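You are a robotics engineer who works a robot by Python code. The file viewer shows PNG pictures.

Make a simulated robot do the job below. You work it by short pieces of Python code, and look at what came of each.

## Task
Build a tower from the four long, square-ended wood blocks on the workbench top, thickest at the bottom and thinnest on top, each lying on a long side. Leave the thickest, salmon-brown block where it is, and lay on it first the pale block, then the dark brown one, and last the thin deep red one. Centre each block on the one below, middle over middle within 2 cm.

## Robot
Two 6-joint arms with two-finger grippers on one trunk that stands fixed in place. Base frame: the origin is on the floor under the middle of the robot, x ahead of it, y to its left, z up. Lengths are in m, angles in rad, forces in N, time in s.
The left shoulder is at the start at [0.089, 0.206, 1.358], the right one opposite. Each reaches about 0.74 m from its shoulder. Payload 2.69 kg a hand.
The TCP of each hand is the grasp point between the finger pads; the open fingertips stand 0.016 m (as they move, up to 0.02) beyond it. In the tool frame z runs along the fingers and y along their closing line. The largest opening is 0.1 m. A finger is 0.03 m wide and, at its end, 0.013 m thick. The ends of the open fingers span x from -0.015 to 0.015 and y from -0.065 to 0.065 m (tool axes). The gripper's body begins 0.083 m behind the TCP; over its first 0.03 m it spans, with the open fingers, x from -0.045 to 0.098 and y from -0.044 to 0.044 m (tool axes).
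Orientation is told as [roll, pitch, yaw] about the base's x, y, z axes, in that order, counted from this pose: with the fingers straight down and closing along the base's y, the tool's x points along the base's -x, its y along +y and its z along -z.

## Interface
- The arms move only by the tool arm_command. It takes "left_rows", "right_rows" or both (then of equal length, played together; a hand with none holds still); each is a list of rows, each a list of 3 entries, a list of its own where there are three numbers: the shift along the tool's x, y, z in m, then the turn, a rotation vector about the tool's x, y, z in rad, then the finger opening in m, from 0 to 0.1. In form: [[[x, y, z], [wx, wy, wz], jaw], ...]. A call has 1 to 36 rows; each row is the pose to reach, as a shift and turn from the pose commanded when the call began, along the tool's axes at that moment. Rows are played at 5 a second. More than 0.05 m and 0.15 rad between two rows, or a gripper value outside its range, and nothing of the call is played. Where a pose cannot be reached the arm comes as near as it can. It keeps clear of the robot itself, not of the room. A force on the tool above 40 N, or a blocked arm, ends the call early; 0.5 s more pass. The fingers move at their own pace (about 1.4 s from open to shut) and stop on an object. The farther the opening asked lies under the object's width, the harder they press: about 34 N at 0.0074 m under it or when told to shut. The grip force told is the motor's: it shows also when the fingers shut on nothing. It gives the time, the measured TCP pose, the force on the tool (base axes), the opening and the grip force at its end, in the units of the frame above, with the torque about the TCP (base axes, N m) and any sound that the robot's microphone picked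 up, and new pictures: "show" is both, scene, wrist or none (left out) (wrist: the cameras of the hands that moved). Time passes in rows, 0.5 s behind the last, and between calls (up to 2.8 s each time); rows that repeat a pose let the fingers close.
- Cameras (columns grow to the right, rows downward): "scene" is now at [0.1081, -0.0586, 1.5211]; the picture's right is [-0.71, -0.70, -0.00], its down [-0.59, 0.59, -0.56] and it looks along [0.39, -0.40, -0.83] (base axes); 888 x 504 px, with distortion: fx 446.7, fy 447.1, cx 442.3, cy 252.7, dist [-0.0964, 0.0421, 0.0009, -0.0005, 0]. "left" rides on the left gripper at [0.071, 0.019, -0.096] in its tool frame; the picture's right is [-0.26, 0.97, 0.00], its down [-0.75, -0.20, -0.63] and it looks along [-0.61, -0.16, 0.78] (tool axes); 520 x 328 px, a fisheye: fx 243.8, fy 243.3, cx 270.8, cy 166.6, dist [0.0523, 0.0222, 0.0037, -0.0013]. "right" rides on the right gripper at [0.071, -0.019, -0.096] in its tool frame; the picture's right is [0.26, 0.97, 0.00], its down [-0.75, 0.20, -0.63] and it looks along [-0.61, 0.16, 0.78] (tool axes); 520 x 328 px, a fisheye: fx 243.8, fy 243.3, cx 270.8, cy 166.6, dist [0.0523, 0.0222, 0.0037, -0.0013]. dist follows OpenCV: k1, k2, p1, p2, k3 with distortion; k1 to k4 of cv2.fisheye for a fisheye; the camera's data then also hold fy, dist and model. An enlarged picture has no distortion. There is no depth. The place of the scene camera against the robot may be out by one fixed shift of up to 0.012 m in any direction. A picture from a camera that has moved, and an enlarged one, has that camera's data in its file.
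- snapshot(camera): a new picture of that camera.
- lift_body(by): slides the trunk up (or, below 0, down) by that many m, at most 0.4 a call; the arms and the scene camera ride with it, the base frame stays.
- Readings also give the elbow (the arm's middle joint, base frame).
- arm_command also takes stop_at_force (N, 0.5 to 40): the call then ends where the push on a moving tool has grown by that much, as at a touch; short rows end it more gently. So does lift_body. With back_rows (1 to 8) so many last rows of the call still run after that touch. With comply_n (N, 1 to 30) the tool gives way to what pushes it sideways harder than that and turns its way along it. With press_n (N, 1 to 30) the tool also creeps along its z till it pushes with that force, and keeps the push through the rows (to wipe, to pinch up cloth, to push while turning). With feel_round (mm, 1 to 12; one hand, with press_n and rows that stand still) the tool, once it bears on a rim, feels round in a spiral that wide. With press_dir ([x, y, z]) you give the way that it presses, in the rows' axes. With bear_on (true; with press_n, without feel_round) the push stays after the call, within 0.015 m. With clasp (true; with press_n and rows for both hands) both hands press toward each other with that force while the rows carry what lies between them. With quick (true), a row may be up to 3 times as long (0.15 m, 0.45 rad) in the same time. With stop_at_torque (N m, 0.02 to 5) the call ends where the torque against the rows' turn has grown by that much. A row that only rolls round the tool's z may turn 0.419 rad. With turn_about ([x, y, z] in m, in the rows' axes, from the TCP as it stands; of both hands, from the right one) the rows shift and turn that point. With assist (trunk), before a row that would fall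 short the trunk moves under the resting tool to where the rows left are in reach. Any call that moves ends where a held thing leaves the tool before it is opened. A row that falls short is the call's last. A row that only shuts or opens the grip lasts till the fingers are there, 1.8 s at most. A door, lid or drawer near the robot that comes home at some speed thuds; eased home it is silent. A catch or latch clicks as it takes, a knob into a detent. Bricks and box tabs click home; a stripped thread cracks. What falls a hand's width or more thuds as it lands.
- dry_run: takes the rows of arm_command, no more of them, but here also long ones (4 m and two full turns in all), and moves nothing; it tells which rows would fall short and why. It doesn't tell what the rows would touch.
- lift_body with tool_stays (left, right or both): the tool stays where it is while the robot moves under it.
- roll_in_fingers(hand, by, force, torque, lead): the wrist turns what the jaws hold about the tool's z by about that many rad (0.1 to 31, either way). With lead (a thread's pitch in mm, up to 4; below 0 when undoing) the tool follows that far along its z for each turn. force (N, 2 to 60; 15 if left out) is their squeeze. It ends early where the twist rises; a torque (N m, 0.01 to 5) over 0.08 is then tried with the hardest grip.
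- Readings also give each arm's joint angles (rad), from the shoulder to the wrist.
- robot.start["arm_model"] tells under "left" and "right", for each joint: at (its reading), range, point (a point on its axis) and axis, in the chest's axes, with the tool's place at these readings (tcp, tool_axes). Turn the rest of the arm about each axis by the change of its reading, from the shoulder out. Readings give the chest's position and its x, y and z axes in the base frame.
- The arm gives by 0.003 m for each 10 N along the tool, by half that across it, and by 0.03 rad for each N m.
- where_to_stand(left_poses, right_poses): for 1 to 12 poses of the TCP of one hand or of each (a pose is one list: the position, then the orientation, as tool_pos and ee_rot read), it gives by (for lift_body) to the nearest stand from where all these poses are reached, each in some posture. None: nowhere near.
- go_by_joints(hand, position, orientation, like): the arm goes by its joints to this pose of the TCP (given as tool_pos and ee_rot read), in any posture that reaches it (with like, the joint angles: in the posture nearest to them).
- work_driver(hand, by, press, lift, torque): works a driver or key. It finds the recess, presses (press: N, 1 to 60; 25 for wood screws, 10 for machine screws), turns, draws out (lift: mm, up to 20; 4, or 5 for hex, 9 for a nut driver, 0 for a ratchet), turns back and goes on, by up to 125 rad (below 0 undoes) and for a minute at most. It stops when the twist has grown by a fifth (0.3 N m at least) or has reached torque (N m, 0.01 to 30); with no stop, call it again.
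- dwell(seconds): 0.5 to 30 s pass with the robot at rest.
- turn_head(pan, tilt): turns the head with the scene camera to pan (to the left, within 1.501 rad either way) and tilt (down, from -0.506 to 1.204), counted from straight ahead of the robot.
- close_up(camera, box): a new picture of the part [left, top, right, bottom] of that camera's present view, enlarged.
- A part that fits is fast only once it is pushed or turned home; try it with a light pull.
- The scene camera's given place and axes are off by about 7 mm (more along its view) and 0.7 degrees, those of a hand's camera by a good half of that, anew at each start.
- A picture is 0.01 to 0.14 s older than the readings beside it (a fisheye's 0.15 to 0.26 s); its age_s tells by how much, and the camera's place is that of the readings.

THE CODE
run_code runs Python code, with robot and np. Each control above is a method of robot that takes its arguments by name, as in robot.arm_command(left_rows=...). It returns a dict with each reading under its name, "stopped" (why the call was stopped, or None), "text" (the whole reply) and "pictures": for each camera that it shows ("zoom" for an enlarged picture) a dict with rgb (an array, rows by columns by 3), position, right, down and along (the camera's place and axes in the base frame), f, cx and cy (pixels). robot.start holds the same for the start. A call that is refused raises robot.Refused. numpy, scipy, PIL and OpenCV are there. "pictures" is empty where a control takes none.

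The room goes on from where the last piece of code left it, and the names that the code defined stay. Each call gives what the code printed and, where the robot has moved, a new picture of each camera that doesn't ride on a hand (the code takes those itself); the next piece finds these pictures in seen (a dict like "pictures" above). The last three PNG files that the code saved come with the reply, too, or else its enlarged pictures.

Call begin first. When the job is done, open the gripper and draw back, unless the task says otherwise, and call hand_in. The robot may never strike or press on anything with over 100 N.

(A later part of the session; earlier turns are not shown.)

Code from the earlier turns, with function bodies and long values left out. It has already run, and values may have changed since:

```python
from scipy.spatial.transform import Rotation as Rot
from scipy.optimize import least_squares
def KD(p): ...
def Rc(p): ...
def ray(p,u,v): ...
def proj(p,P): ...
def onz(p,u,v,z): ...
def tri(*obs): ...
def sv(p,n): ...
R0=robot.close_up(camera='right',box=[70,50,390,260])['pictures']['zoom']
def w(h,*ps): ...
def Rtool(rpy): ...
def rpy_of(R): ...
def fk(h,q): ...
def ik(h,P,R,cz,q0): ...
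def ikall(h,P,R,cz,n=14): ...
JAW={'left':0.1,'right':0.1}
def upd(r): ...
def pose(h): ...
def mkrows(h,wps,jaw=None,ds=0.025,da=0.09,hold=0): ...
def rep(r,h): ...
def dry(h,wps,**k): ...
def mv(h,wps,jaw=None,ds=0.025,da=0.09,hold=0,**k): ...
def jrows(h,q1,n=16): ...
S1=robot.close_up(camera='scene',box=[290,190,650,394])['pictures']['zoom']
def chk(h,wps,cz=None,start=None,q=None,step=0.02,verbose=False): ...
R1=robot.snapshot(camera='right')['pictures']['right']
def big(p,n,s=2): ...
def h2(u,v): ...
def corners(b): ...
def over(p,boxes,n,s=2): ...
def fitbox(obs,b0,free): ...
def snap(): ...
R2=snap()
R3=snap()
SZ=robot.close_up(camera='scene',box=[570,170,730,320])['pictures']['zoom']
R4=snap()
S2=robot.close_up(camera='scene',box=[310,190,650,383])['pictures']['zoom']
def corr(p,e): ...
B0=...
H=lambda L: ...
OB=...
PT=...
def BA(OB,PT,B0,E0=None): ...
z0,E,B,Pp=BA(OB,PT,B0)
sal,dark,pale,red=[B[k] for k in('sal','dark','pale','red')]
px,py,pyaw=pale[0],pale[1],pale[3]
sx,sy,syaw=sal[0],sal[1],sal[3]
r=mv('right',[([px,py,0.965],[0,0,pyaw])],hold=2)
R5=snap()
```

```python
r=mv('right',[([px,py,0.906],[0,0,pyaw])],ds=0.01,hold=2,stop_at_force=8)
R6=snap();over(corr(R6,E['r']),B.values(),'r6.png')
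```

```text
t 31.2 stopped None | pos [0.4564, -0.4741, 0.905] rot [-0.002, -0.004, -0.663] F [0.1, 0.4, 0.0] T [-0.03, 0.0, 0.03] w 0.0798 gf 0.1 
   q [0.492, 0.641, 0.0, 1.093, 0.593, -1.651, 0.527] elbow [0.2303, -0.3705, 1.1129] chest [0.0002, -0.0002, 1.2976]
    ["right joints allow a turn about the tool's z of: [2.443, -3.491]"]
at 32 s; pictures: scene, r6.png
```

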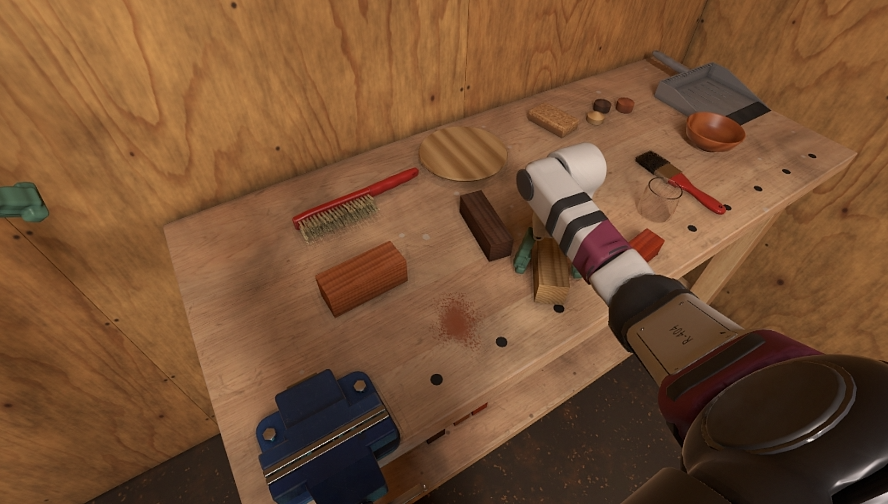

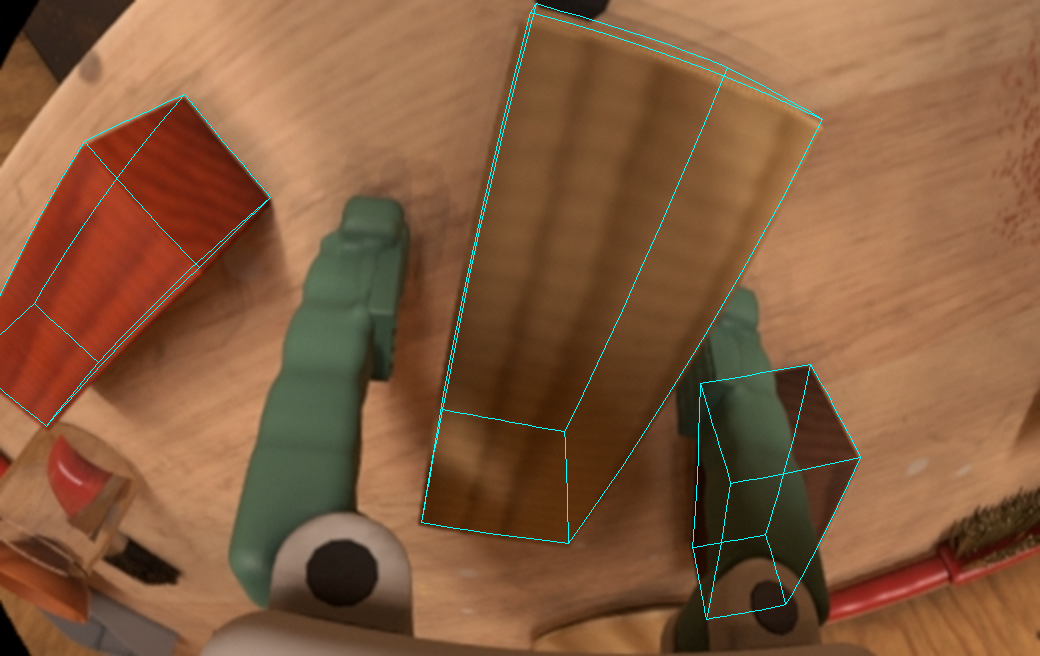

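```python
def grip(h,w,n=4):
    JAW[h]=w;r=upd(robot.arm_command(**{h+'_rows':[[[0,0,0],[0,0,0],w]]*n}));rep(r,h);return r
grip('right',0.055,2)
r=grip('right',0.038,5)
Pg,Rg=pose('right')
def inhand(b):
    P,R=pose('right');return (corners(b)-P)@R
def held(C):
    P,R=pose('right');return C@R.T+P
Ch=inhand(pale);print('centre in tool',Ch.mean(0))
R7=snap();over(corr(R7,E['r']),[held(Ch)],'r7.png')
r=mv('right',[([Pg[0],Pg[1],0.95],None)],ds=0.012,hold=3)
R8=snap();over(corr(R8,E['r']),[held(Ch),dark,red,sal],'r8.png')
```

```text
t 32.9 stopped None | pos [0.4562, -0.4745, 0.9048] rot [0.004, 0.001, -0.665] F [0.2, 0.0, 0.4] T [0.02, -0.03, -0.04] w 0.0548 gf 0.1 
   q [0.49, 0.646, 0.0, 1.093, 0.606, -1.648, 0.525] elbow [0.2302, -0.372, 1.1121] chest [0.0002, -0.0002, 1.2976]
    ["right joints allow a turn about the tool's z of: [2.443, -3.491]"]
t 34.7 stopped None | pos [0.4557, -0.4761, 0.9053] rot [0.006, -0.001, -0.667] F [1.4, -0.8, 1.0] T [-0.04, -0.03, -0.01] w 0.05 gf 33.8 
   q [0.487, 0.648, 0.0, 1.103, 0.607, -1.651, 0.529] elbow [0.2304, -0.3725, 1.1153] chest [0.0004, -0.0002, 1.2976]
    ["right joints allow a turn about the tool's z of: [2.443, -3.491]"]
centre in tool [-0.0014  0.0017  0.0021]
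t 36.9 stopped None | pos [0.4562, -0.474, 0.9482] rot [0.004, 0.001, -0.665] F [-0.5, -0.8, -2.8] T [0.01, -0.03, -0.02] w 0.05 gf 33.9 
   q [0.482, 0.714, 0.0, 1.264, 0.682, -1.792, 0.606] elbow [0.2224, -0.3852, 1.1265] chest [0.0003, -0.0005, 1.298]
    ["right joints allow a turn about the tool's z of: [2.269, -3.491]"]
at 37 s; pictures: scene, r7.png, r8.png
```

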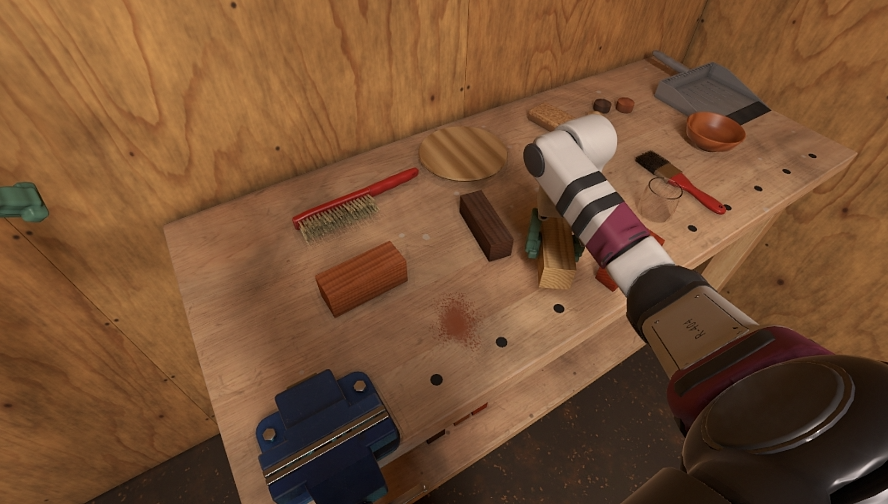

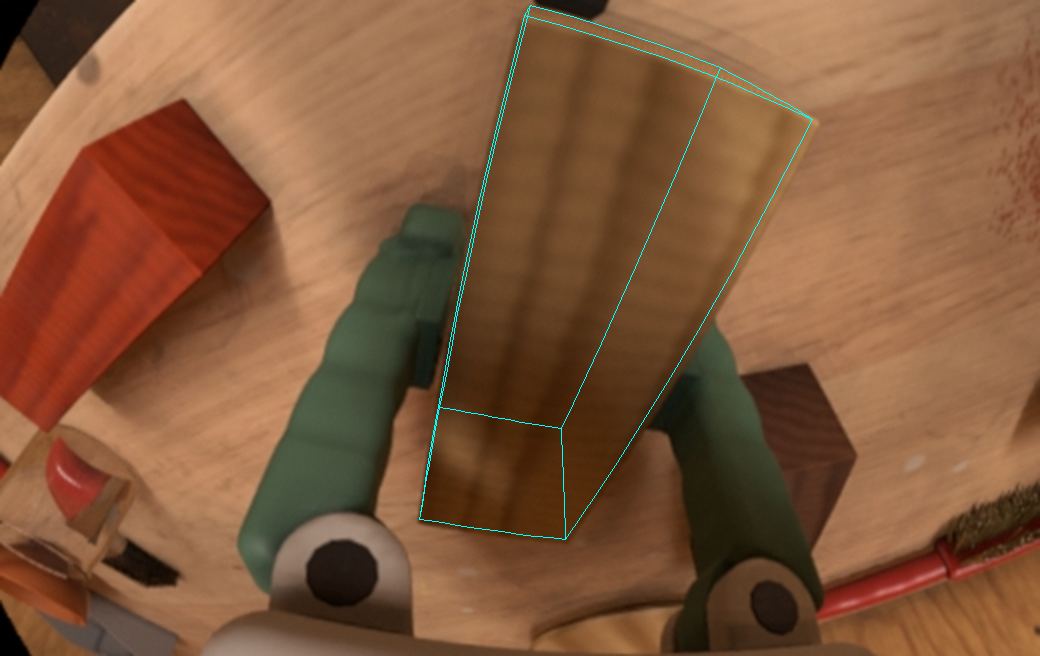

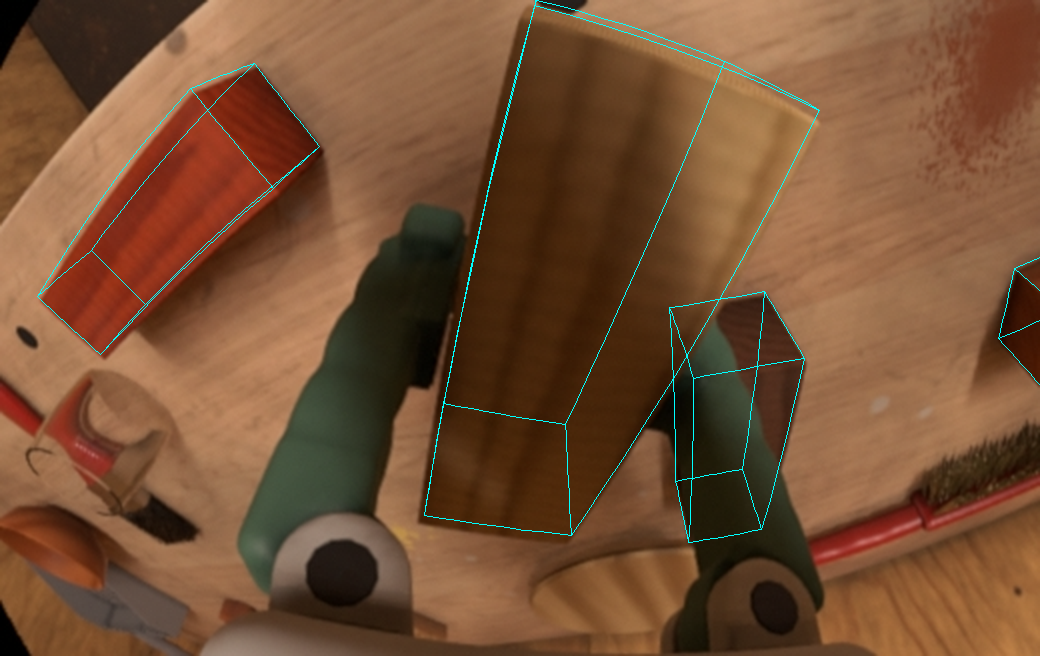

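```python
wp=[([0.475,-0.475,0.992],None),([0.55,-0.38,0.992],[0,0,-1.05]),([0.58,-0.28,0.992],[0,0,-1.35]),([sx,sy,0.992],[0,0,syaw])]
chk('right',wp)
rows=mkrows('right',wp,ds=0.02,hold=2);d=robot.dry_run(right_rows=rows)['text'];print(len(rows),d)
if 'every row' in d:
    r=mv('right',wp,ds=0.02,hold=2)
    R9=snap();over(corr(R9,E['r']),[held(Ch),dark,red,sal],'r9.png')
    S3=robot.close_up(camera='scene',box=[280,170,480,350])['pictures']['zoom'];over(corr(S3,E['s']),[held(Ch),sal],'z.png',1)
```

```text
[ 0.475 -0.475  0.992] err 0.0000 margin 0.13 maxdq 0.06 elbowz 1.13 [ 0.59  0.74  0.    1.23  0.69 -1.88  0.61]
[ 0.55  -0.38   0.992] err 0.0000 margin 0.12 maxdq 0.08 elbowz 1.14 [ 0.86  0.47  0.    0.93  0.42 -1.82  1.02]
[ 0.58  -0.28   0.992] err 0.0000 margin 0.18 maxdq 0.09 elbowz 1.16 [ 0.98  0.26  0.    0.83  0.28 -1.79  1.45]
[ 0.594  -0.1862  0.992 ] err 0.0000 margin 0.22 maxdq 0.08 elbowz 1.17 [ 1.1   0.08  0.    0.66  0.2  -1.71  1.76]
26 every row is in reach
t 43.1 stopped None | pos [0.5939, -0.1865, 0.9922] rot [-0.003, -0.001, -1.525] F [-0.1, 0.0, -2.3] T [0.01, 0.01, -0.02] w 0.05 gf 33.9 
   q [1.096, 0.077, 0.0, 0.674, 0.195, -1.719, 1.752] elbow [0.3486, -0.1829, 1.1899] chest [0.0008, -0.0001, 1.2969]
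    ["right joints allow a turn about the tool's z of: [1.222, -4.712]"]
at 44 s; pictures: scene, r9.png, z.png
```

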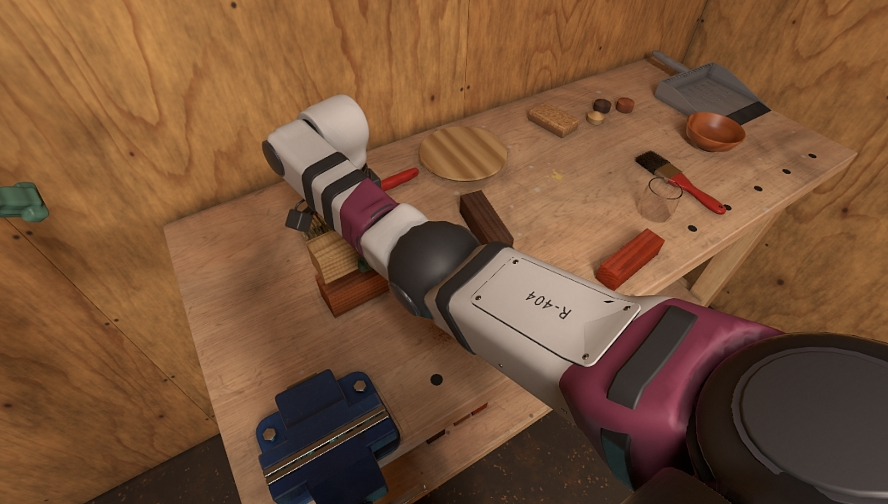

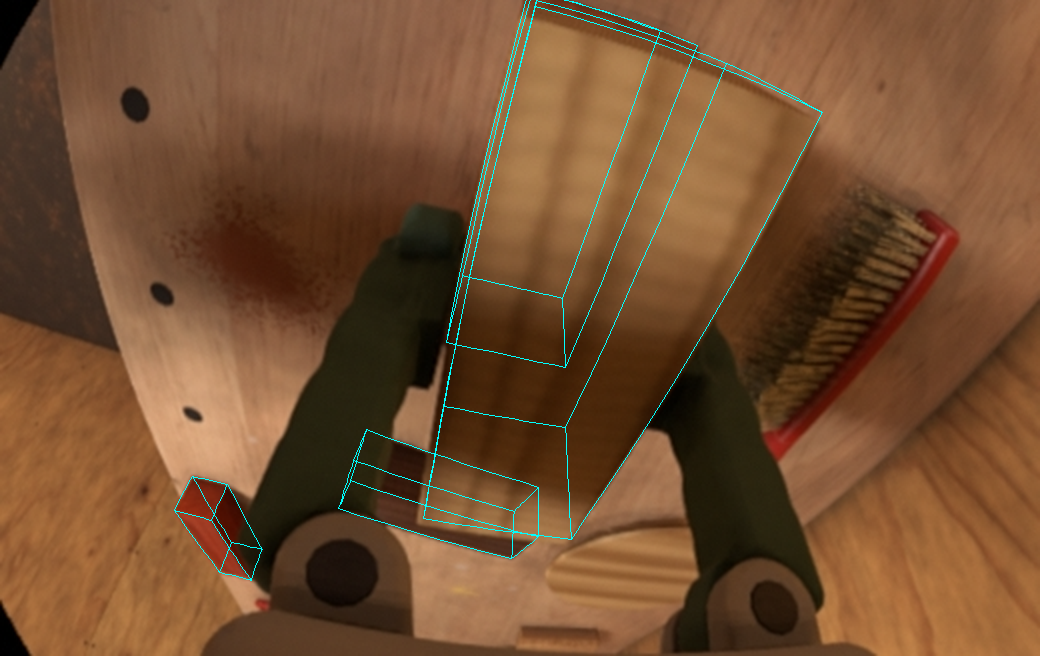

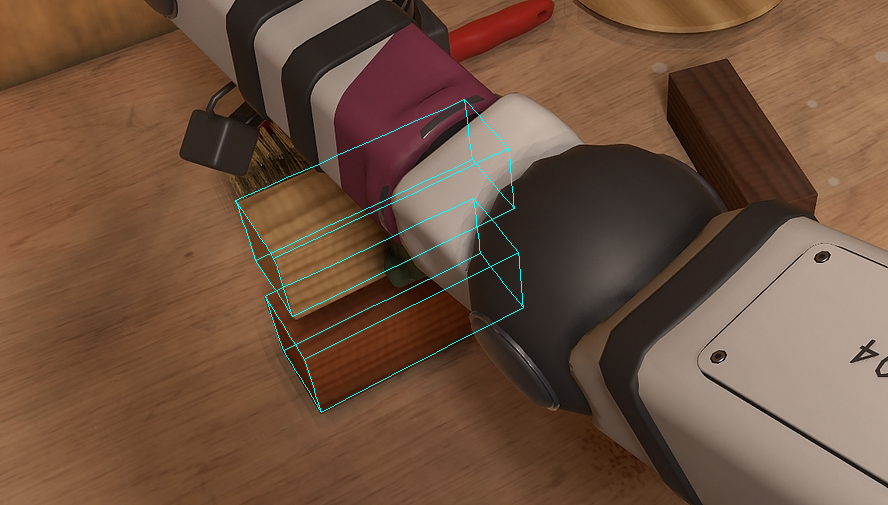

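```python
r=mv('right',[([sx,sy+0.002,0.970],[0,0,syaw])],ds=0.008,hold=1,stop_at_force=5)
if not r['stopped']:
    r=mv('right',[([sx,sy+0.002,0.952],[0,0,syaw])],ds=0.002,stop_at_force=4)
r=upd(robot.dwell(seconds=0.6));rep(r,'right')
S3=robot.close_up(camera='scene',box=[280,190,440,340])['pictures']['zoom'];sv(S3,'z.png')
```

```text
t 45.1 stopped None | pos [0.5931, -0.1833, 0.9705] rot [-0.005, -0.001, -1.532] F [0.6, 0.2, -2.3] T [-0.02, -0.03, -0.01] w 0.05 gf 34.4 
   q [1.101, 0.065, 0.0, 0.572, 0.188, -1.625, 1.754] elbow [0.3455, -0.1755, 1.1919] chest [0.0007, -0.0002, 1.2969]
    ["right joints allow a turn about the tool's z of: [1.222, -4.712]"]
t 47.5 stopped stopped in row 9 (right hand): the force on the tool changed by as much as was asked; the commanded pose now lies on the row's line, as far along as the tool got | pos [0.5951, -0.1838, 0.9597] rot [0.003, 0.0, -1.53] F [0.2, 0.4, -1.4] T [-0.04, -0.04, 0.03] w 0.05 gf 33.9 
   q [1.121, 0.065, 0.0, 0.496, 0.19, -1.559, 1.745] elbow [0.3501, -0.1738, 1.1934] chest [0.0, 0.0003, 1.2957]
    ["right joints allow a turn about the tool's z of: [1.222, -4.712]", "stopped in row 9 (right hand): the force on the tool changed by as much as was asked; the commanded pose now lies on the row's line, as far along as the tool got"]
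t 48.1 stopped None | pos [0.5951, -0.1839, 0.9597] rot [0.003, 0.0, -1.53] F [-0.5, -0.1, -1.8] T [-0.01, -0.04, -0.02] w 0.05 gf 34.1 
   q [1.121, 0.065, 0.0, 0.496, 0.19, -1.559, 1.745] elbow [0.3501, -0.1738, 1.1934] chest [0.0001, 0.0003, 1.2957]
at 48 s; pictures: scene, z.png
```

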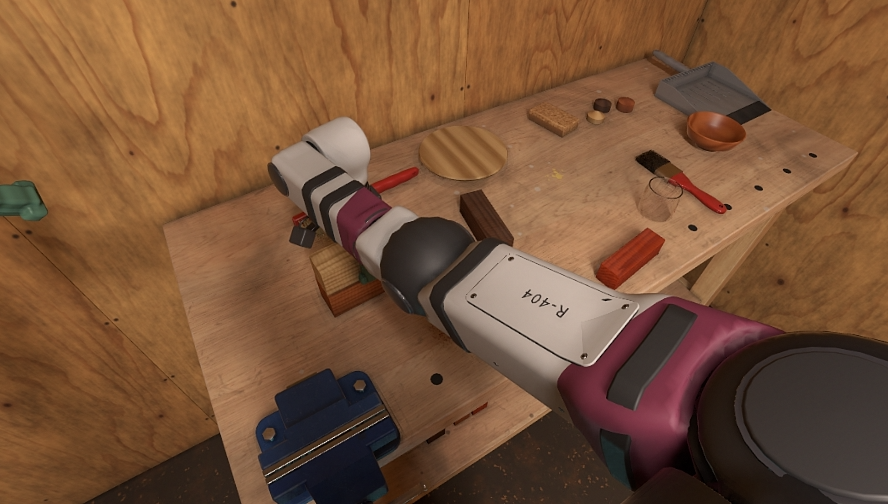

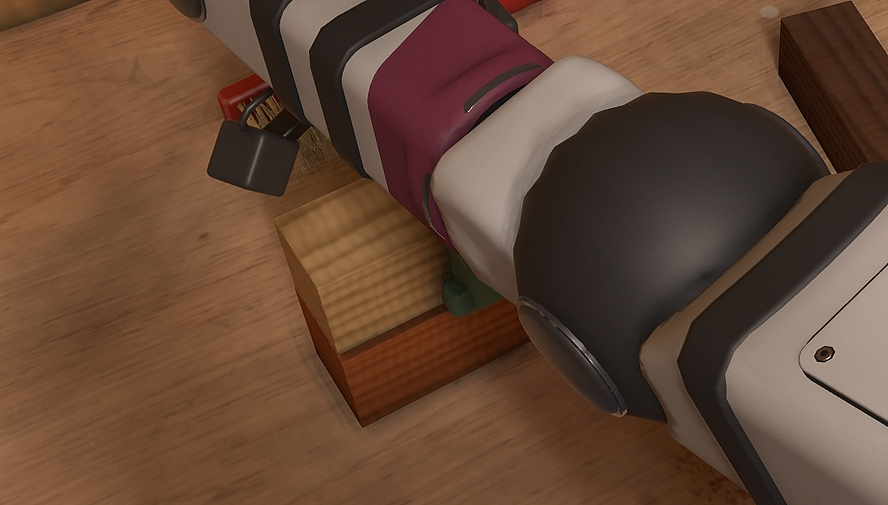

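```python
grip('right',0.056,3);r=grip('right',0.085,3)
P,R=pose('right')
r=mv('right',[([P[0]-0.001,P[1],1.035],None)],ds=0.012,hold=2,stop_at_force=8)
pale2=np.array([0.595,-0.186,0.933,-1.53,0.139,0.049])
R10=snap();over(corr(R10,E['r']),[pale2,dark,red,sal],'r10.png')
for yw in (syaw,syaw+np.pi):
  for tl in (-0.25,-0.3,-0.35):
    for cz in (1.33,1.30,1.27):
        q,e=ik('right',[dark[0],dark[1],0.902],Rtool([0,tl,dark[3]]),cz,[0.79,0.51,0,0.83,0.42,-1.37,0.07])
        q2,e2=ik('right',[sx,sy,1.007],Rtool([0,tl,yw]),cz,[1.1,0.06,0,0.7,0.2,-1.7,1.8 if yw<0 else -1.3])
        print(round(yw,2),tl,cz,q.round(2),round(e,4),'|',q2.round(2),round(e2,4))
```

```text
t 49.2 stopped None | pos [0.5942, -0.1838, 0.9601] rot [0.003, 0.0, -1.53] F [0.4, -0.4, 0.4] T [0.02, 0.03, 0.0] w 0.0557 gf 0.1 
   q [1.119, 0.063, 0.0, 0.497, 0.19, -1.56, 1.747] elbow [0.3501, -0.1738, 1.1934] chest [-0.0004, 0.0004, 1.2957]
    ["right joints allow a turn about the tool's z of: [1.222, -4.712]"]
t 50.6 stopped None | pos [0.5944, -0.1838, 0.9599] rot [0.003, 0.0, -1.53] F [-0.4, 0.4, -0.2] T [-0.03, 0.0, 0.03] w 0.0847 gf 0.1 
   q [1.122, 0.063, 0.0, 0.49, 0.19, -1.557, 1.747] elbow [0.3476, -0.1739, 1.196] chest [-0.0003, 0.0004, 1.2957]
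    ["right joints allow a turn about the tool's z of: [1.222, -4.712]"]
t 54.3 stopped None | pos [0.5937, -0.1841, 1.0342] rot [0.003, 0.0, -1.53] F [-0.6, 0.1, -0.4] T [0.01, 0.0, 0.0] w 0.0847 gf 0.1 
   q [1.114, 0.094, 0.0, 0.819, 0.215, -1.874, 1.785] elbow [0.354, -0.1851, 1.195] chest [-0.0003, 0.0002, 1.2957]
    ["right joints allow a turn about the tool's z of: [1.222, -4.712]"]
-1.53 -0.25 1.33 [ 0.9   0.44  0.    0.29  0.41 -0.95 -0.06] 0.0217 | [ 1.21 -0.02  0.    0.31 -0.07 -1.51  1.84] 0.0
-1.53 -0.25 1.3 [ 0.95  0.47  0.    0.3   0.42 -1.03 -0.07] 0.0118 | [ 1.16 -0.02  0.    0.53 -0.08 -1.69  1.81] 0.0
-1.53 -0.25 1.27 [ 1.    0.49  0.    0.3   0.42 -1.12 -0.07] 0.0034 | [ 1.17 -0.01  0.    0.64 -0.07 -1.8   1.79] 0.0
-1.53 -0.3 1.33 [ 0.89  0.44  0.    0.29  0.42 -0.91 -0.07] 0.016 | [ 1.27 -0.04  0.    0.17 -0.11 -1.44  1.87] 0.0008
-1.53 -0.3 1.3 [ 0.94  0.47  0.    0.3   0.43 -1.   -0.07] 0.0058 | [ 1.18 -0.03  0.    0.48 -0.13 -1.67  1.83] 0.0
-1.53 -0.3 1.27 [ 0.89  0.49  0.    0.53  0.42 -1.19 -0.01] 0.0 | [ 1.19 -0.02  0.    0.6  -0.13 -1.79  1.8 ] 0.0
-1.53 -0.35 1.33 [ 0.88  0.44  0.    0.3   0.43 -0.87 -0.08] 0.0105 | [ 1.26 -0.06  0.    0.16 -0.16 -1.44  1.89] 0.0025
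-1.53 -0.35 1.3 [ 0.92  0.47  0.    0.32  0.44 -0.97 -0.07] 0.0 | [ 1.21 -0.05  0.    0.4  -0.17 -1.63  1.85] 0.0
-1.53 -0.35 1.27 [ 0.79  0.5   0.    0.71  0.42 -1.21  0.03] 0.0 | [ 1.2  -0.04  0.    0.54 -0.18 -1.77  1.82] 0.0
1.61 -0.25 1.33 [ 0.9   0.44  0.    0.29  0.41 -0.95 -0.06] 0.0217 | [ 1.09  0.17  0.    0.61  0.49 -1.63 -1.46] 0.0
1.61 -0.25 1.3 [ 0.95  0.47  0.    0.3   0.42 -1.03 -0.07] 0.0118 | [ 1.07  0.19  0.    0.76  0.5  -1.76 -1.4 ] 0.0
1.61 -0.25 1.27 [ 1.    0.49  0.    0.3   0.42 -1.12 -0.07] 0.0034 | [ 1.09  0.21  0.    0.85  0.53 -1.86 -1.36] 0.0
1.61 -0.3 1.33 [ 0.89  0.44  0.    0.29  0.42 -0.91 -0.07] 0.016 | [ 1.09  0.19  0.    0.58  0.55 -1.62 -1.48] 0.0
1.61 -0.3 1.3 [ 0.94  0.47  0.    0.3   0.43 -1.   -0.07] 0.0058 | [ 1.07  0.21  0.    0.75  0.57 -1.75 -1.41] 0.0
1.61 -0.3 1.27 [ 0.89  0.49  0.    0.53  0.42 -1.19 -0.01] 0.0 | [ 1.08  0.23  0.    0.85  0.59 -1.85 -1.36] 0.0
1.61 -0.35 1.33 [ 0.88  0.44  0.    0.3   0.43 -0.87 -0.08] 0.0105 | [ 1.1   0.22  0.    0.55  0.61 -1.6  -1.5 ] 0.0
1.61 -0.35 1.3 [ 0.92  0.47  0.    0.32  0.44 -0.97 -0.07] 0.0 | [ 1.07  0.23  0.    0.74  0.63 -1.74 -1.42] 0.0
1.61 -0.35 1.27 [ 0.79  0.5   0.    0.71  0.42 -1.21  0.03] 0.0 | [ 1.08  0.25  0.    0.84  0.65 -1.84 -1.36] 0.0
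at 55 s; pictures: scene, r10.png
```

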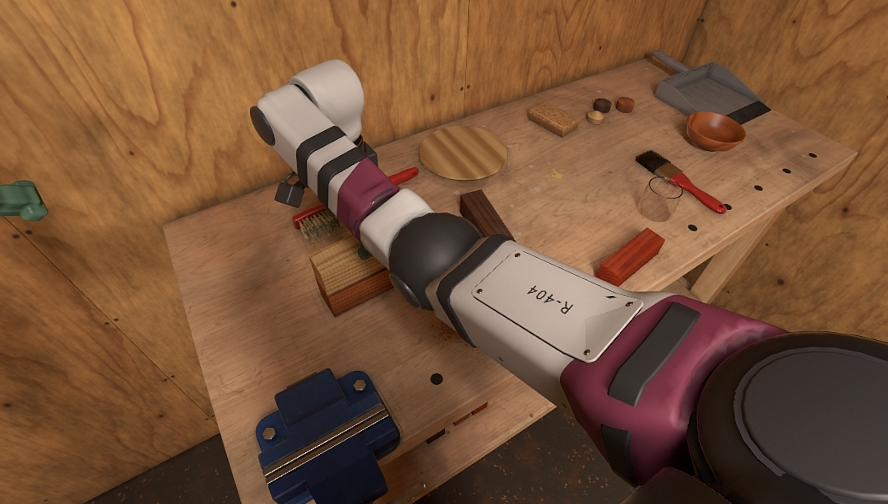

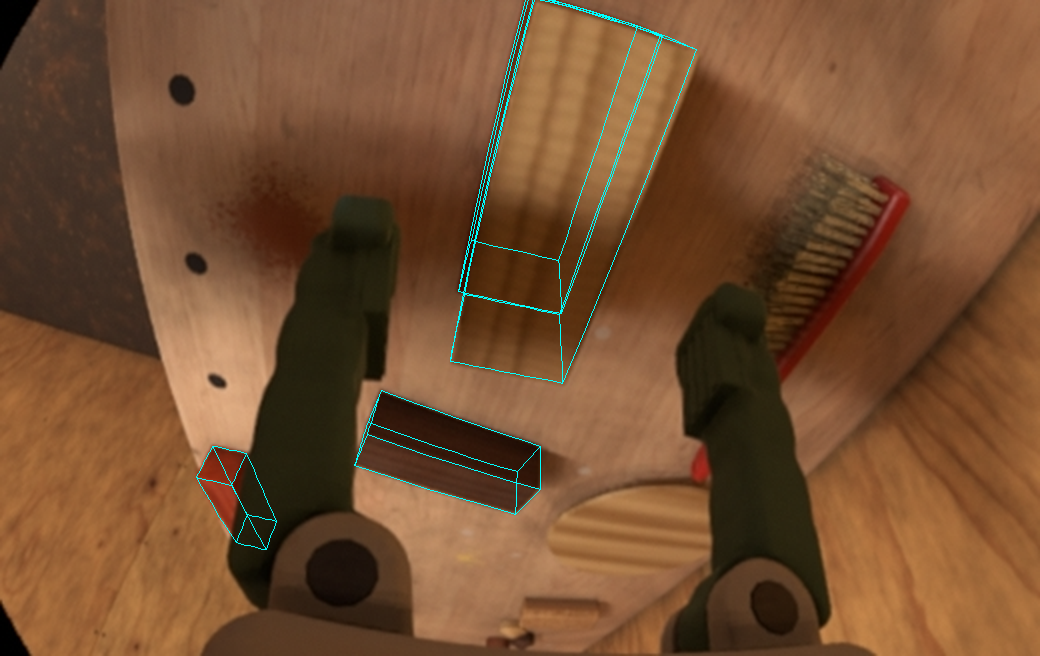

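```python
dx,dy,dyaw=dark[0],dark[1],dark[3];tl=-0.35
for cz in (1.27,1.255):
  print('cz',cz)
  q=chk('right',[([0.585,-0.30,1.01],[0,-0.1,-1.0]),([dx-0.01,dy,0.97],[0,tl,dyaw]),([dx,dy,0.907],None),([dx,dy,1.04],None)],cz=cz)
  print(' A');chk('right',[([0.6,-0.33,1.04],[0,tl,-0.9]),([sx,sy,1.04],[0,tl,syaw]),([sx,sy,1.008],None),([sx,sy,1.07],None)],cz=cz,start=([dx,dy,1.04],[0,tl,dyaw]),q=q)
  print(' B');chk('right',[([0.62,-0.33,1.04],[0,tl,0.8]),([sx,sy,1.04],[0,tl,syaw+np.pi]),([sx,sy,1.008],None),([sx,sy,1.07],None)],cz=cz,start=([dx,dy,1.04],[0,tl,dyaw]),q=q)
```

```text
cz 1.27
[ 0.585 -0.3    1.01 ] err 0.0000 margin 0.10 maxdq 0.14 elbowz 1.15 [ 0.99  0.29  0.    0.98  0.22 -1.9   1.1 ]
[ 0.5838 -0.4359  0.97  ] err 0.0000 margin 0.14 maxdq 0.15 elbowz 1.12 [ 0.72  0.57  0.    1.09  0.47 -1.51  0.14]
[ 0.5938 -0.4359  0.907 ] err 0.0000 margin 0.58 maxdq 0.15 elbowz 1.11 [ 0.79  0.5   0.    0.74  0.42 -1.23  0.04]
[ 0.5938 -0.4359  1.04  ] err 0.0000 margin 0.34 maxdq 0.11 elbowz 1.12 [ 0.84  0.63  0.    1.13  0.51 -1.67  0.16]
 A
[ 0.6  -0.33  1.04] err 0.0000 margin 0.17 maxdq 0.18 elbowz 1.13 [ 0.94  0.28  0.    1.11  0.   -1.84  0.95]
[ 0.594  -0.1862  1.04  ] err 0.0000 margin 0.11 maxdq 0.14 elbowz 1.14 [ 1.23 -0.03  0.    0.63 -0.17 -1.87  1.79]
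[ 0.594  -0.1862  1.008 ] err 0.0000 margin 0.24 maxdq 0.10 elbowz 1.18 [ 1.2  -0.04  0.    0.55 -0.18 -1.77  1.82]
[ 0.594  -0.1862  1.07  ] err 0.0000 margin 0.06 maxdq 0.07 elbowz 1.19 [ 1.27 -0.01  0.    0.67 -0.16 -1.95  1.77]
 B
[ 0.62 -0.33  1.04] err 0.0000 margin 0.30 maxdq 0.17 elbowz 1.15 [ 1.02  0.52  0.    0.9   0.7  -1.71 -0.76]
[ 0.594  -0.1862  1.04  ] err 0.0000 margin 0.08 maxdq 0.09 elbowz 1.17 [ 1.11  0.27  0.    0.91  0.69 -1.93 -1.31]
[ 0.594  -0.1862  1.008 ] err 0.0000 margin 0.16 maxdq 0.08 elbowz 1.17 [ 1.08  0.25  0.    0.84  0.65 -1.84 -1.36]
[ 0.594  -0.1862  1.07  ] err 0.0000 margin 0.01 maxdq 0.06 elbowz 1.17 [ 1.15  0.29  0.    0.95  0.72 -1.99 -1.26]
cz 1.255
[ 0.585 -0.3    1.01 ] err 0.0000 margin 0.07 maxdq 0.14 elbowz 1.14 [ 1.    0.3   0.    1.    0.23 -1.94  1.1 ]
[ 0.5838 -0.4359  0.97  ] err 0.0000 margin 0.10 maxdq 0.15 elbowz 1.10 [ 0.73  0.59  0.    1.13  0.48 -1.55  0.15]
[ 0.5938 -0.4359  0.907 ] err 0.0000 margin 0.53 maxdq 0.12 elbowz 1.10 [ 0.77  0.51  0.    0.82  0.43 -1.3   0.06]
[ 0.5938 -0.4359  1.04  ] err 0.0000 margin 0.30 maxdq 0.09 elbowz 1.11 [ 0.86  0.64  0.    1.15  0.52 -1.71  0.17]
 A
[ 0.6  -0.33  1.04] err 0.0000 margin 0.13 maxdq 0.17 elbowz 1.12 [ 0.97  0.29  0.    1.13  0.01 -1.88  0.95]
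[ 0.594  -0.1862  1.04  ] err 0.0000 margin 0.07 maxdq 0.13 elbowz 1.13 [ 1.24 -0.02  0.    0.65 -0.16 -1.91  1.78]
[ 0.594  -0.1862  1.008 ] err 0.0000 margin 0.19 maxdq 0.09 elbowz 1.17 [ 1.21 -0.04  0.    0.59 -0.17 -1.82  1.8 ]
[ 0.594  -0.1862  1.07  ] err 0.0000 margin 0.03 maxdq 0.06 elbowz 1.18 [ 1.29 -0.    0.    0.68 -0.15 -1.98  1.77]
 B
[ 0.62 -0.33  1.04] err 0.0000 margin 0.26 maxdq 0.17 elbowz 1.14 [ 1.04  0.53  0.    0.92  0.71 -1.74 -0.74]
[ 0.594  -0.1862  1.04  ] err 0.0000 margin 0.05 maxdq 0.09 elbowz 1.16 [ 1.13  0.28  0.    0.94  0.7  -1.96 -1.29]
[ 0.594  -0.1862  1.008 ] err 0.0000 margin 0.12 maxdq 0.08 elbowz 1.16 [ 1.09  0.26  0.    0.88  0.67 -1.88 -1.34]
[ 0.594  -0.1862  1.07  ] err 0.0026 margin 0.00 maxdq 0.05 elbowz 1.16 [ 1.18  0.3   0.    0.93  0.73 -2.01 -1.26]
at 55 s; pictures: none, as the robot has not moved
```

```python
wp=[([0.59,-0.30,1.04],[0,-0.1,-1.15]),([dx-0.012,dy+0.002,1.0],[0,tl,dyaw])]
chk('right',wp)
rows=mkrows('right',wp,ds=0.02,hold=2,jaw=0.08);d=robot.dry_run(right_rows=rows)['text'];print(len(rows),d)
if 'every row' in d:
    r=mv('right',wp,ds=0.02,hold=2,jaw=0.08)
    r=upd(robot.lift_body(by=-0.025));rep(r,'right')
    r=mv('right',[([dx-0.005,dy+0.001,0.96],[0,tl,dyaw])],ds=0.01,hold=2)
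    R11=snap();over(corr(R11,E['r']),[pale2,dark,red,sal],'r11.png')
    S4=robot.close_up(camera='scene',box=[280,170,540,340])['pictures']['zoom'];over(corr(S4,E['s']),[pale2,sal,dark],'z.png',1)
```

```text
[ 0.59 -0.3   1.04] err 0.0000 margin 0.11 maxdq 0.11 elbowz 1.18 [ 1.03  0.29  0.    0.9   0.21 -1.88  1.24]
[ 0.5818 -0.4339  1.    ] err 0.0000 margin 0.15 maxdq 0.17 elbowz 1.14 [ 0.71  0.58  0.    1.13  0.47 -1.53  0.15]
24 every row is in reach
t 59.6 stopped None | pos [0.5817, -0.4346, 1.0006] rot [-0.003, -0.351, -0.191] F [0.2, -0.7, -0.9] T [0.01, 0.0, -0.02] w 0.0805 gf 0.1 
   q [0.71, 0.578, 0.0, 1.133, 0.473, -1.531, 0.155] elbow [0.2857, -0.3409, 1.1404] chest [-0.0003, 0.0002, 1.2957]
    ["right joints allow a turn about the tool's z of: [2.793, -3.142]"]
t 60.6 stopped None | pos [0.5807, -0.4338, 0.9759] rot [-0.003, -0.351, -0.191] F [0.3, 0.7, -0.5] T [0.01, 0.0, 0.0] w 0.0805 gf 0.0 
   q [0.709, 0.574, 0.0, 1.131, 0.469, -1.527, 0.155] elbow [0.2829, -0.3429, 1.1156] chest [-0.0007, 0.0013, 1.2744]
t 61.8 stopped None | pos [0.5894, -0.435, 0.9595] rot [0.006, -0.351, -0.195] F [-0.1, -0.1, 0.6] T [-0.01, -0.03, 0.03] w 0.0805 gf 0.1 
   q [0.744, 0.555, 0.0, 1.005, 0.461, -1.443, 0.117] elbow [0.2917, -0.3341, 1.1195] chest [-0.0003, 0.0012, 1.2744]
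    ["right joints allow a turn about the tool's z of: [2.793, -2.967]"]
at 62 s; pictures: scene, r11.png, z.png
```

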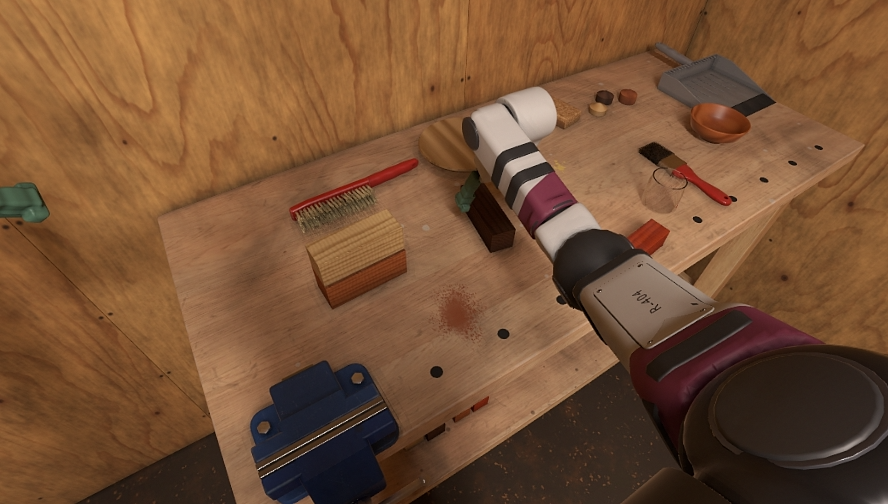

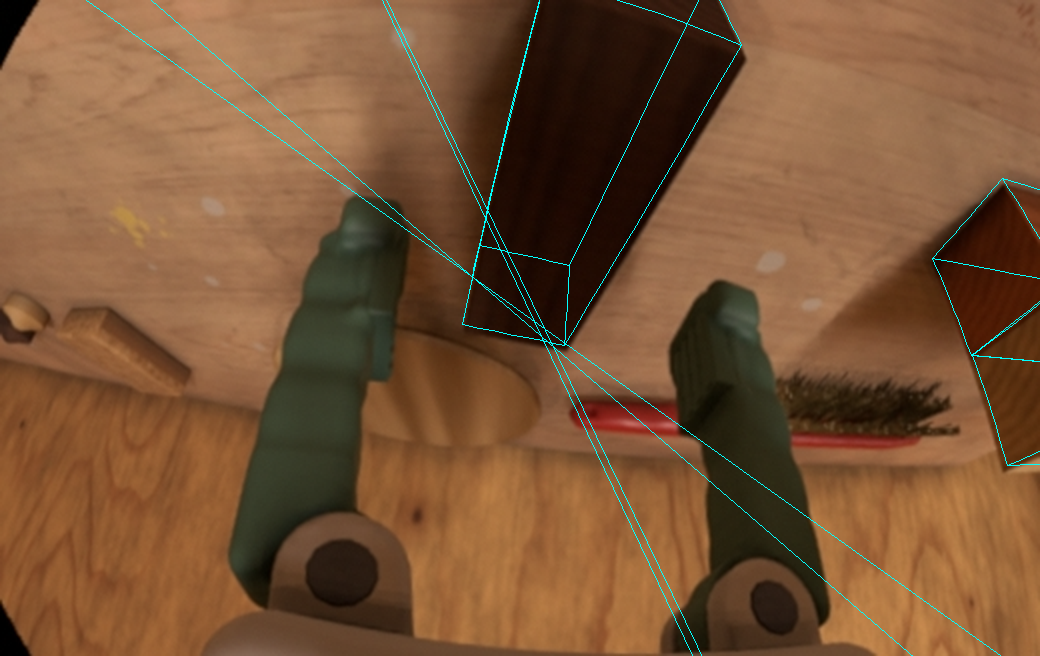

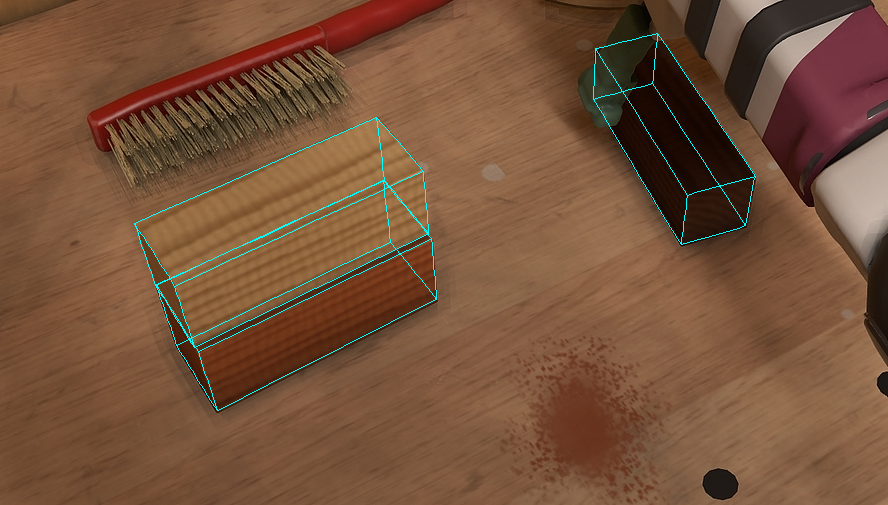

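```python
r=mv('right',[([dx,dy+0.0005,0.907],[0,tl,dyaw])],ds=0.01,hold=2,stop_at_force=6)
R12=snap();over(corr(R12,E['r']),[dark],'r12.png')
```

```text
t 65.0 stopped None | pos [0.595, -0.4354, 0.907] rot [-0.001, -0.347, -0.193] F [0.4, 0.4, 0.6] T [-0.01, 0.0, 0.0] w 0.0805 gf 0.1 
   q [0.794, 0.497, 0.0, 0.714, 0.421, -1.216, 0.037] elbow [0.3062, -0.3169, 1.1244] chest [0.0001, -0.0, 1.2733]
    ["right joints allow a turn about the tool's z of: [2.967, -2.967]"]
at 66 s; pictures: scene, r12.png
```

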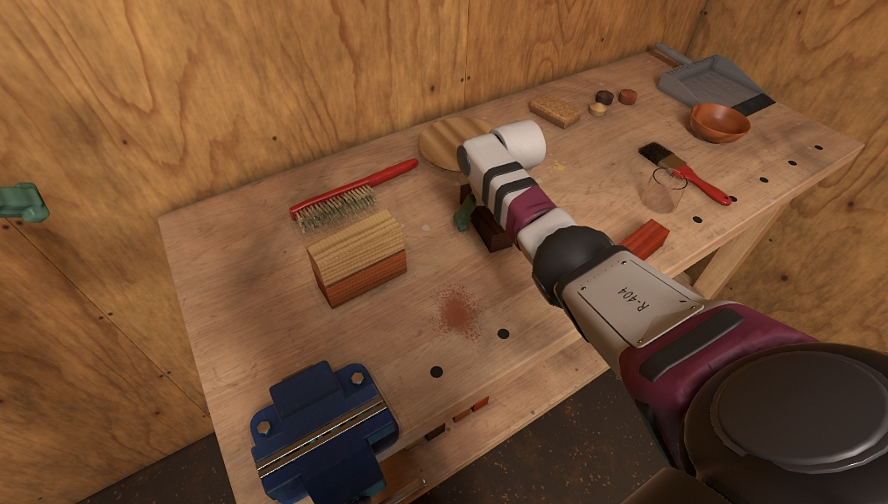

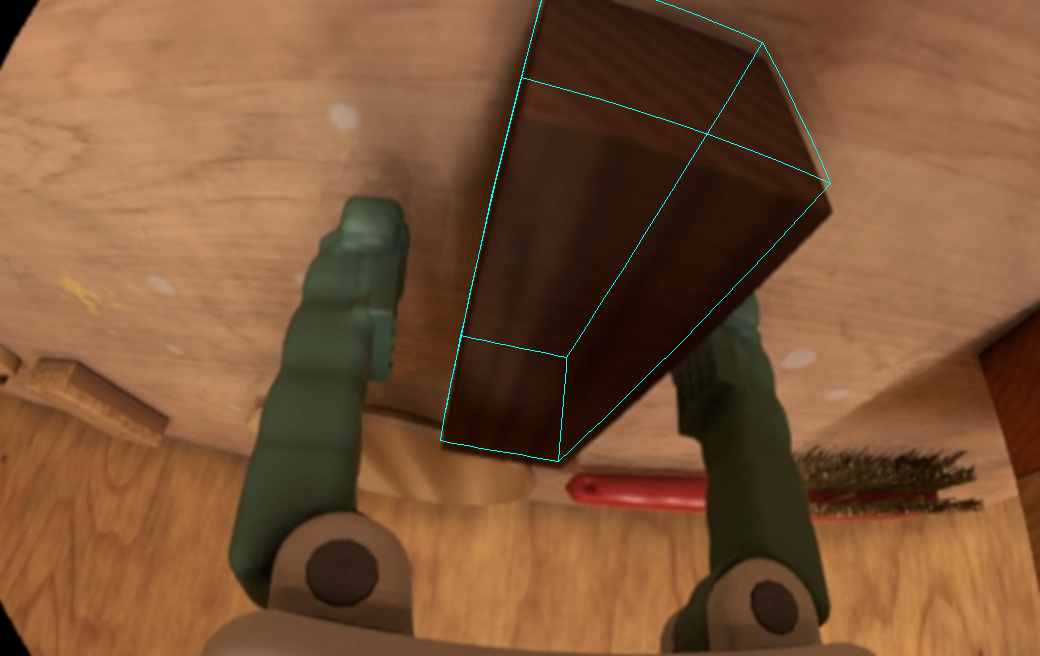

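```python
grip('right',0.051,2)
r=grip('right',0.033,5)
Pg,Rg=pose('right');rotg=r['right_ee_rot']
dk=dark.copy();dk[0]+=0.003;dk[1]-=0.0003;dk[5]=0.045
Ch=inhand(dk);print('centre in tool',Ch.mean(0), 'in base',corners(dk).mean(0)-Pg)
r=mv('right',[([Pg[0]-0.003,Pg[1],0.96],None)],ds=0.012,hold=3)
R13=snap();over(corr(R13,E['r']),[held(Ch)],'r13.png')
```

```text
t 66.7 stopped None | pos [0.5951, -0.4355, 0.9068] rot [0.0, -0.347, -0.183] F [0.1, -0.6, 0.0] T [0.02, -0.01, -0.01] w 0.0513 gf 0.2 
   q [0.796, 0.499, 0.0, 0.707, 0.424, -1.213, 0.024] elbow [0.3062, -0.3169, 1.1244] chest [0.0002, -0.0, 1.2733]
    ["right joints allow a turn about the tool's z of: [2.967, -2.967]"]
t 68.9 stopped None | pos [0.5954, -0.4354, 0.9066] rot [0.0, -0.347, -0.183] F [-0.3, 0.5, 1.1] T [-0.01, -0.06, 0.0] w 0.0448 gf 34.1 
   q [0.799, 0.497, 0.0, 0.702, 0.426, -1.211, 0.023] elbow [0.3036, -0.3182, 1.1254] chest [0.0002, 0.0001, 1.2733]
    ["right joints allow a turn about the tool's z of: [2.967, -2.967]"]
centre in tool [ 0.0003 -0.0006  0.0053] in base [ 0.0014 -0.0008 -0.005 ]
t 70.8 stopped None | pos [0.59, -0.4362, 0.9588] rot [0.0, -0.347, -0.183] F [0.0, 0.1, -1.3] T [0.0, 0.0, 0.01] w 0.0448 gf 33.8 
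   q [0.75, 0.555, 0.0, 0.99, 0.456, -1.443, 0.101] elbow [0.291, -0.3351, 1.1247] chest [0.0006, -0.0003, 1.2733]
    ["right joints allow a turn about the tool's z of: [2.793, -2.967]"]
at 71 s; pictures: scene, r13.png
```

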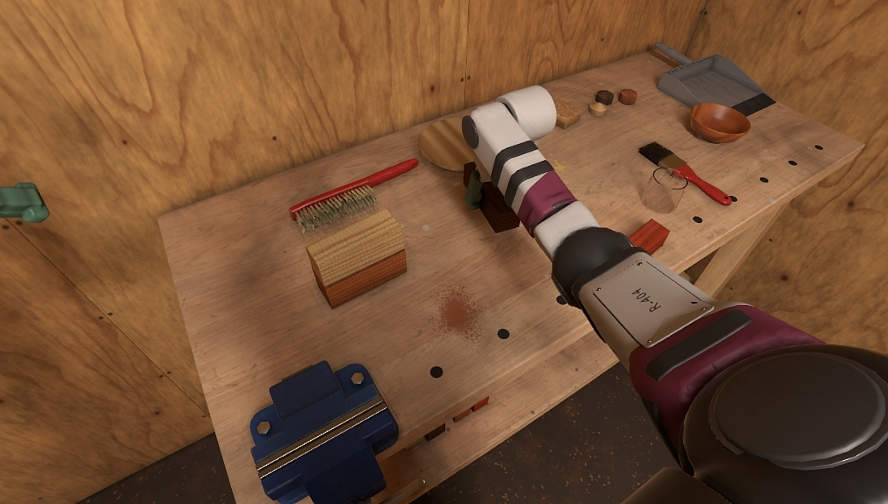

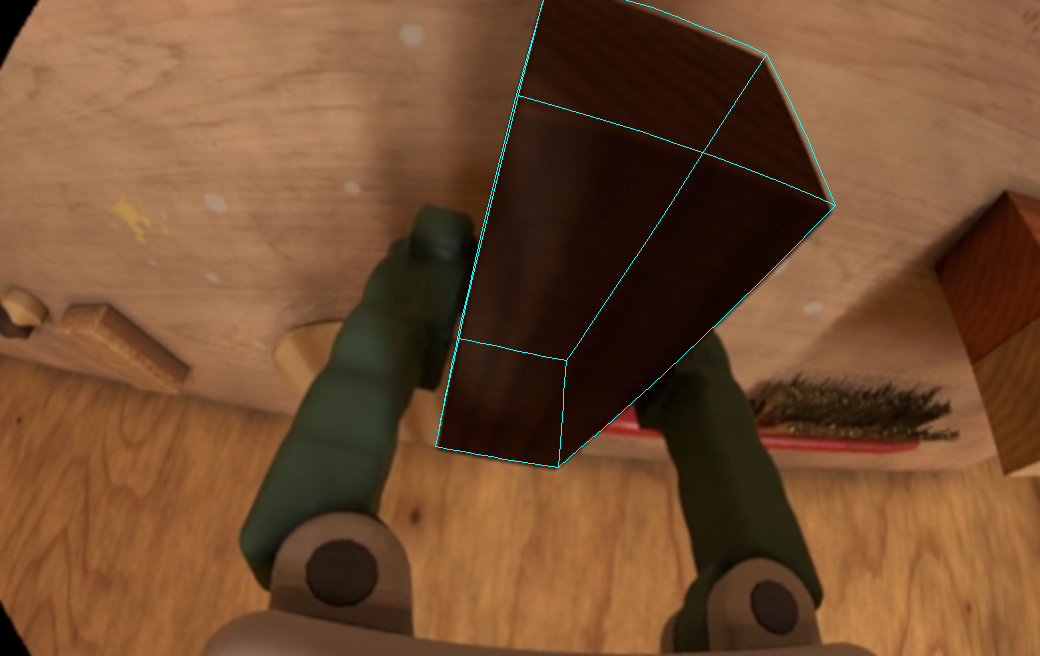

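```python
tl=-0.347
wp=[([dx,dy,1.045],[0,tl,-0.19]),([0.6,-0.34,1.045],[0,tl,-0.95]),([sx,sy+0.0015,1.045],[0,tl,syaw])]
chk('right',wp)
rows=mkrows('right',wp,ds=0.02,hold=2);d=robot.dry_run(right_rows=rows)['text'];print(len(rows),d)
if 'every row' in d:
    r=mv('right',wp,ds=0.02,hold=2)
    R14=snap();over(corr(R14,E['r']),[held(Ch),pale2],'r14.png')
    S5=robot.close_up(camera='scene',box=[260,150,460,330])['pictures']['zoom'];over(corr(S5,E['s']),[held(Ch),pale2,sal],'z.png',1)
    print(held(Ch))
```

```text
[ 0.5938 -0.4359  1.045 ] err 0.0000 margin 0.33 maxdq 0.06 elbowz 1.13 [ 0.84  0.63  0.    1.13  0.51 -1.67  0.16]
[ 0.6   -0.34   1.045] err 0.0000 margin 0.17 maxdq 0.18 elbowz 1.14 [ 0.96  0.3   0.    1.08  0.01 -1.84  0.99]
[ 0.594  -0.1847  1.045 ] err 0.0000 margin 0.10 maxdq 0.13 elbowz 1.15 [ 1.23 -0.03  0.    0.63 -0.16 -1.87  1.79]
29 every row is in reach
t 77.4 stopped None | pos [0.5944, -0.1835, 1.0459] rot [0.003, -0.35, -1.53] F [-0.5, -0.7, -2.2] T [0.01, 0.01, 0.02] w 0.0448 gf 33.7 
   q [1.234, -0.03, 0.0, 0.623, -0.168, -1.873, 1.796] elbow [0.354, -0.1371, 1.1957] chest [0.0005, -0.0002, 1.2733]
    ["right joints allow a turn about the tool's z of: [1.222, -4.712]"]
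[[ 0.5691 -0.117   1.0181]
 [ 0.6141 -0.1154  1.0182]
 [ 0.6188 -0.2532  1.0186]
 [ 0.5739 -0.2548  1.0185]
 [ 0.569  -0.1168  1.0631]
 [ 0.614  -0.1153  1.0632]
 [ 0.6187 -0.2531  1.0636]
 [ 0.5737 -0.2547  1.0635]]
at 78 s; pictures: scene, r14.png, z.png
```

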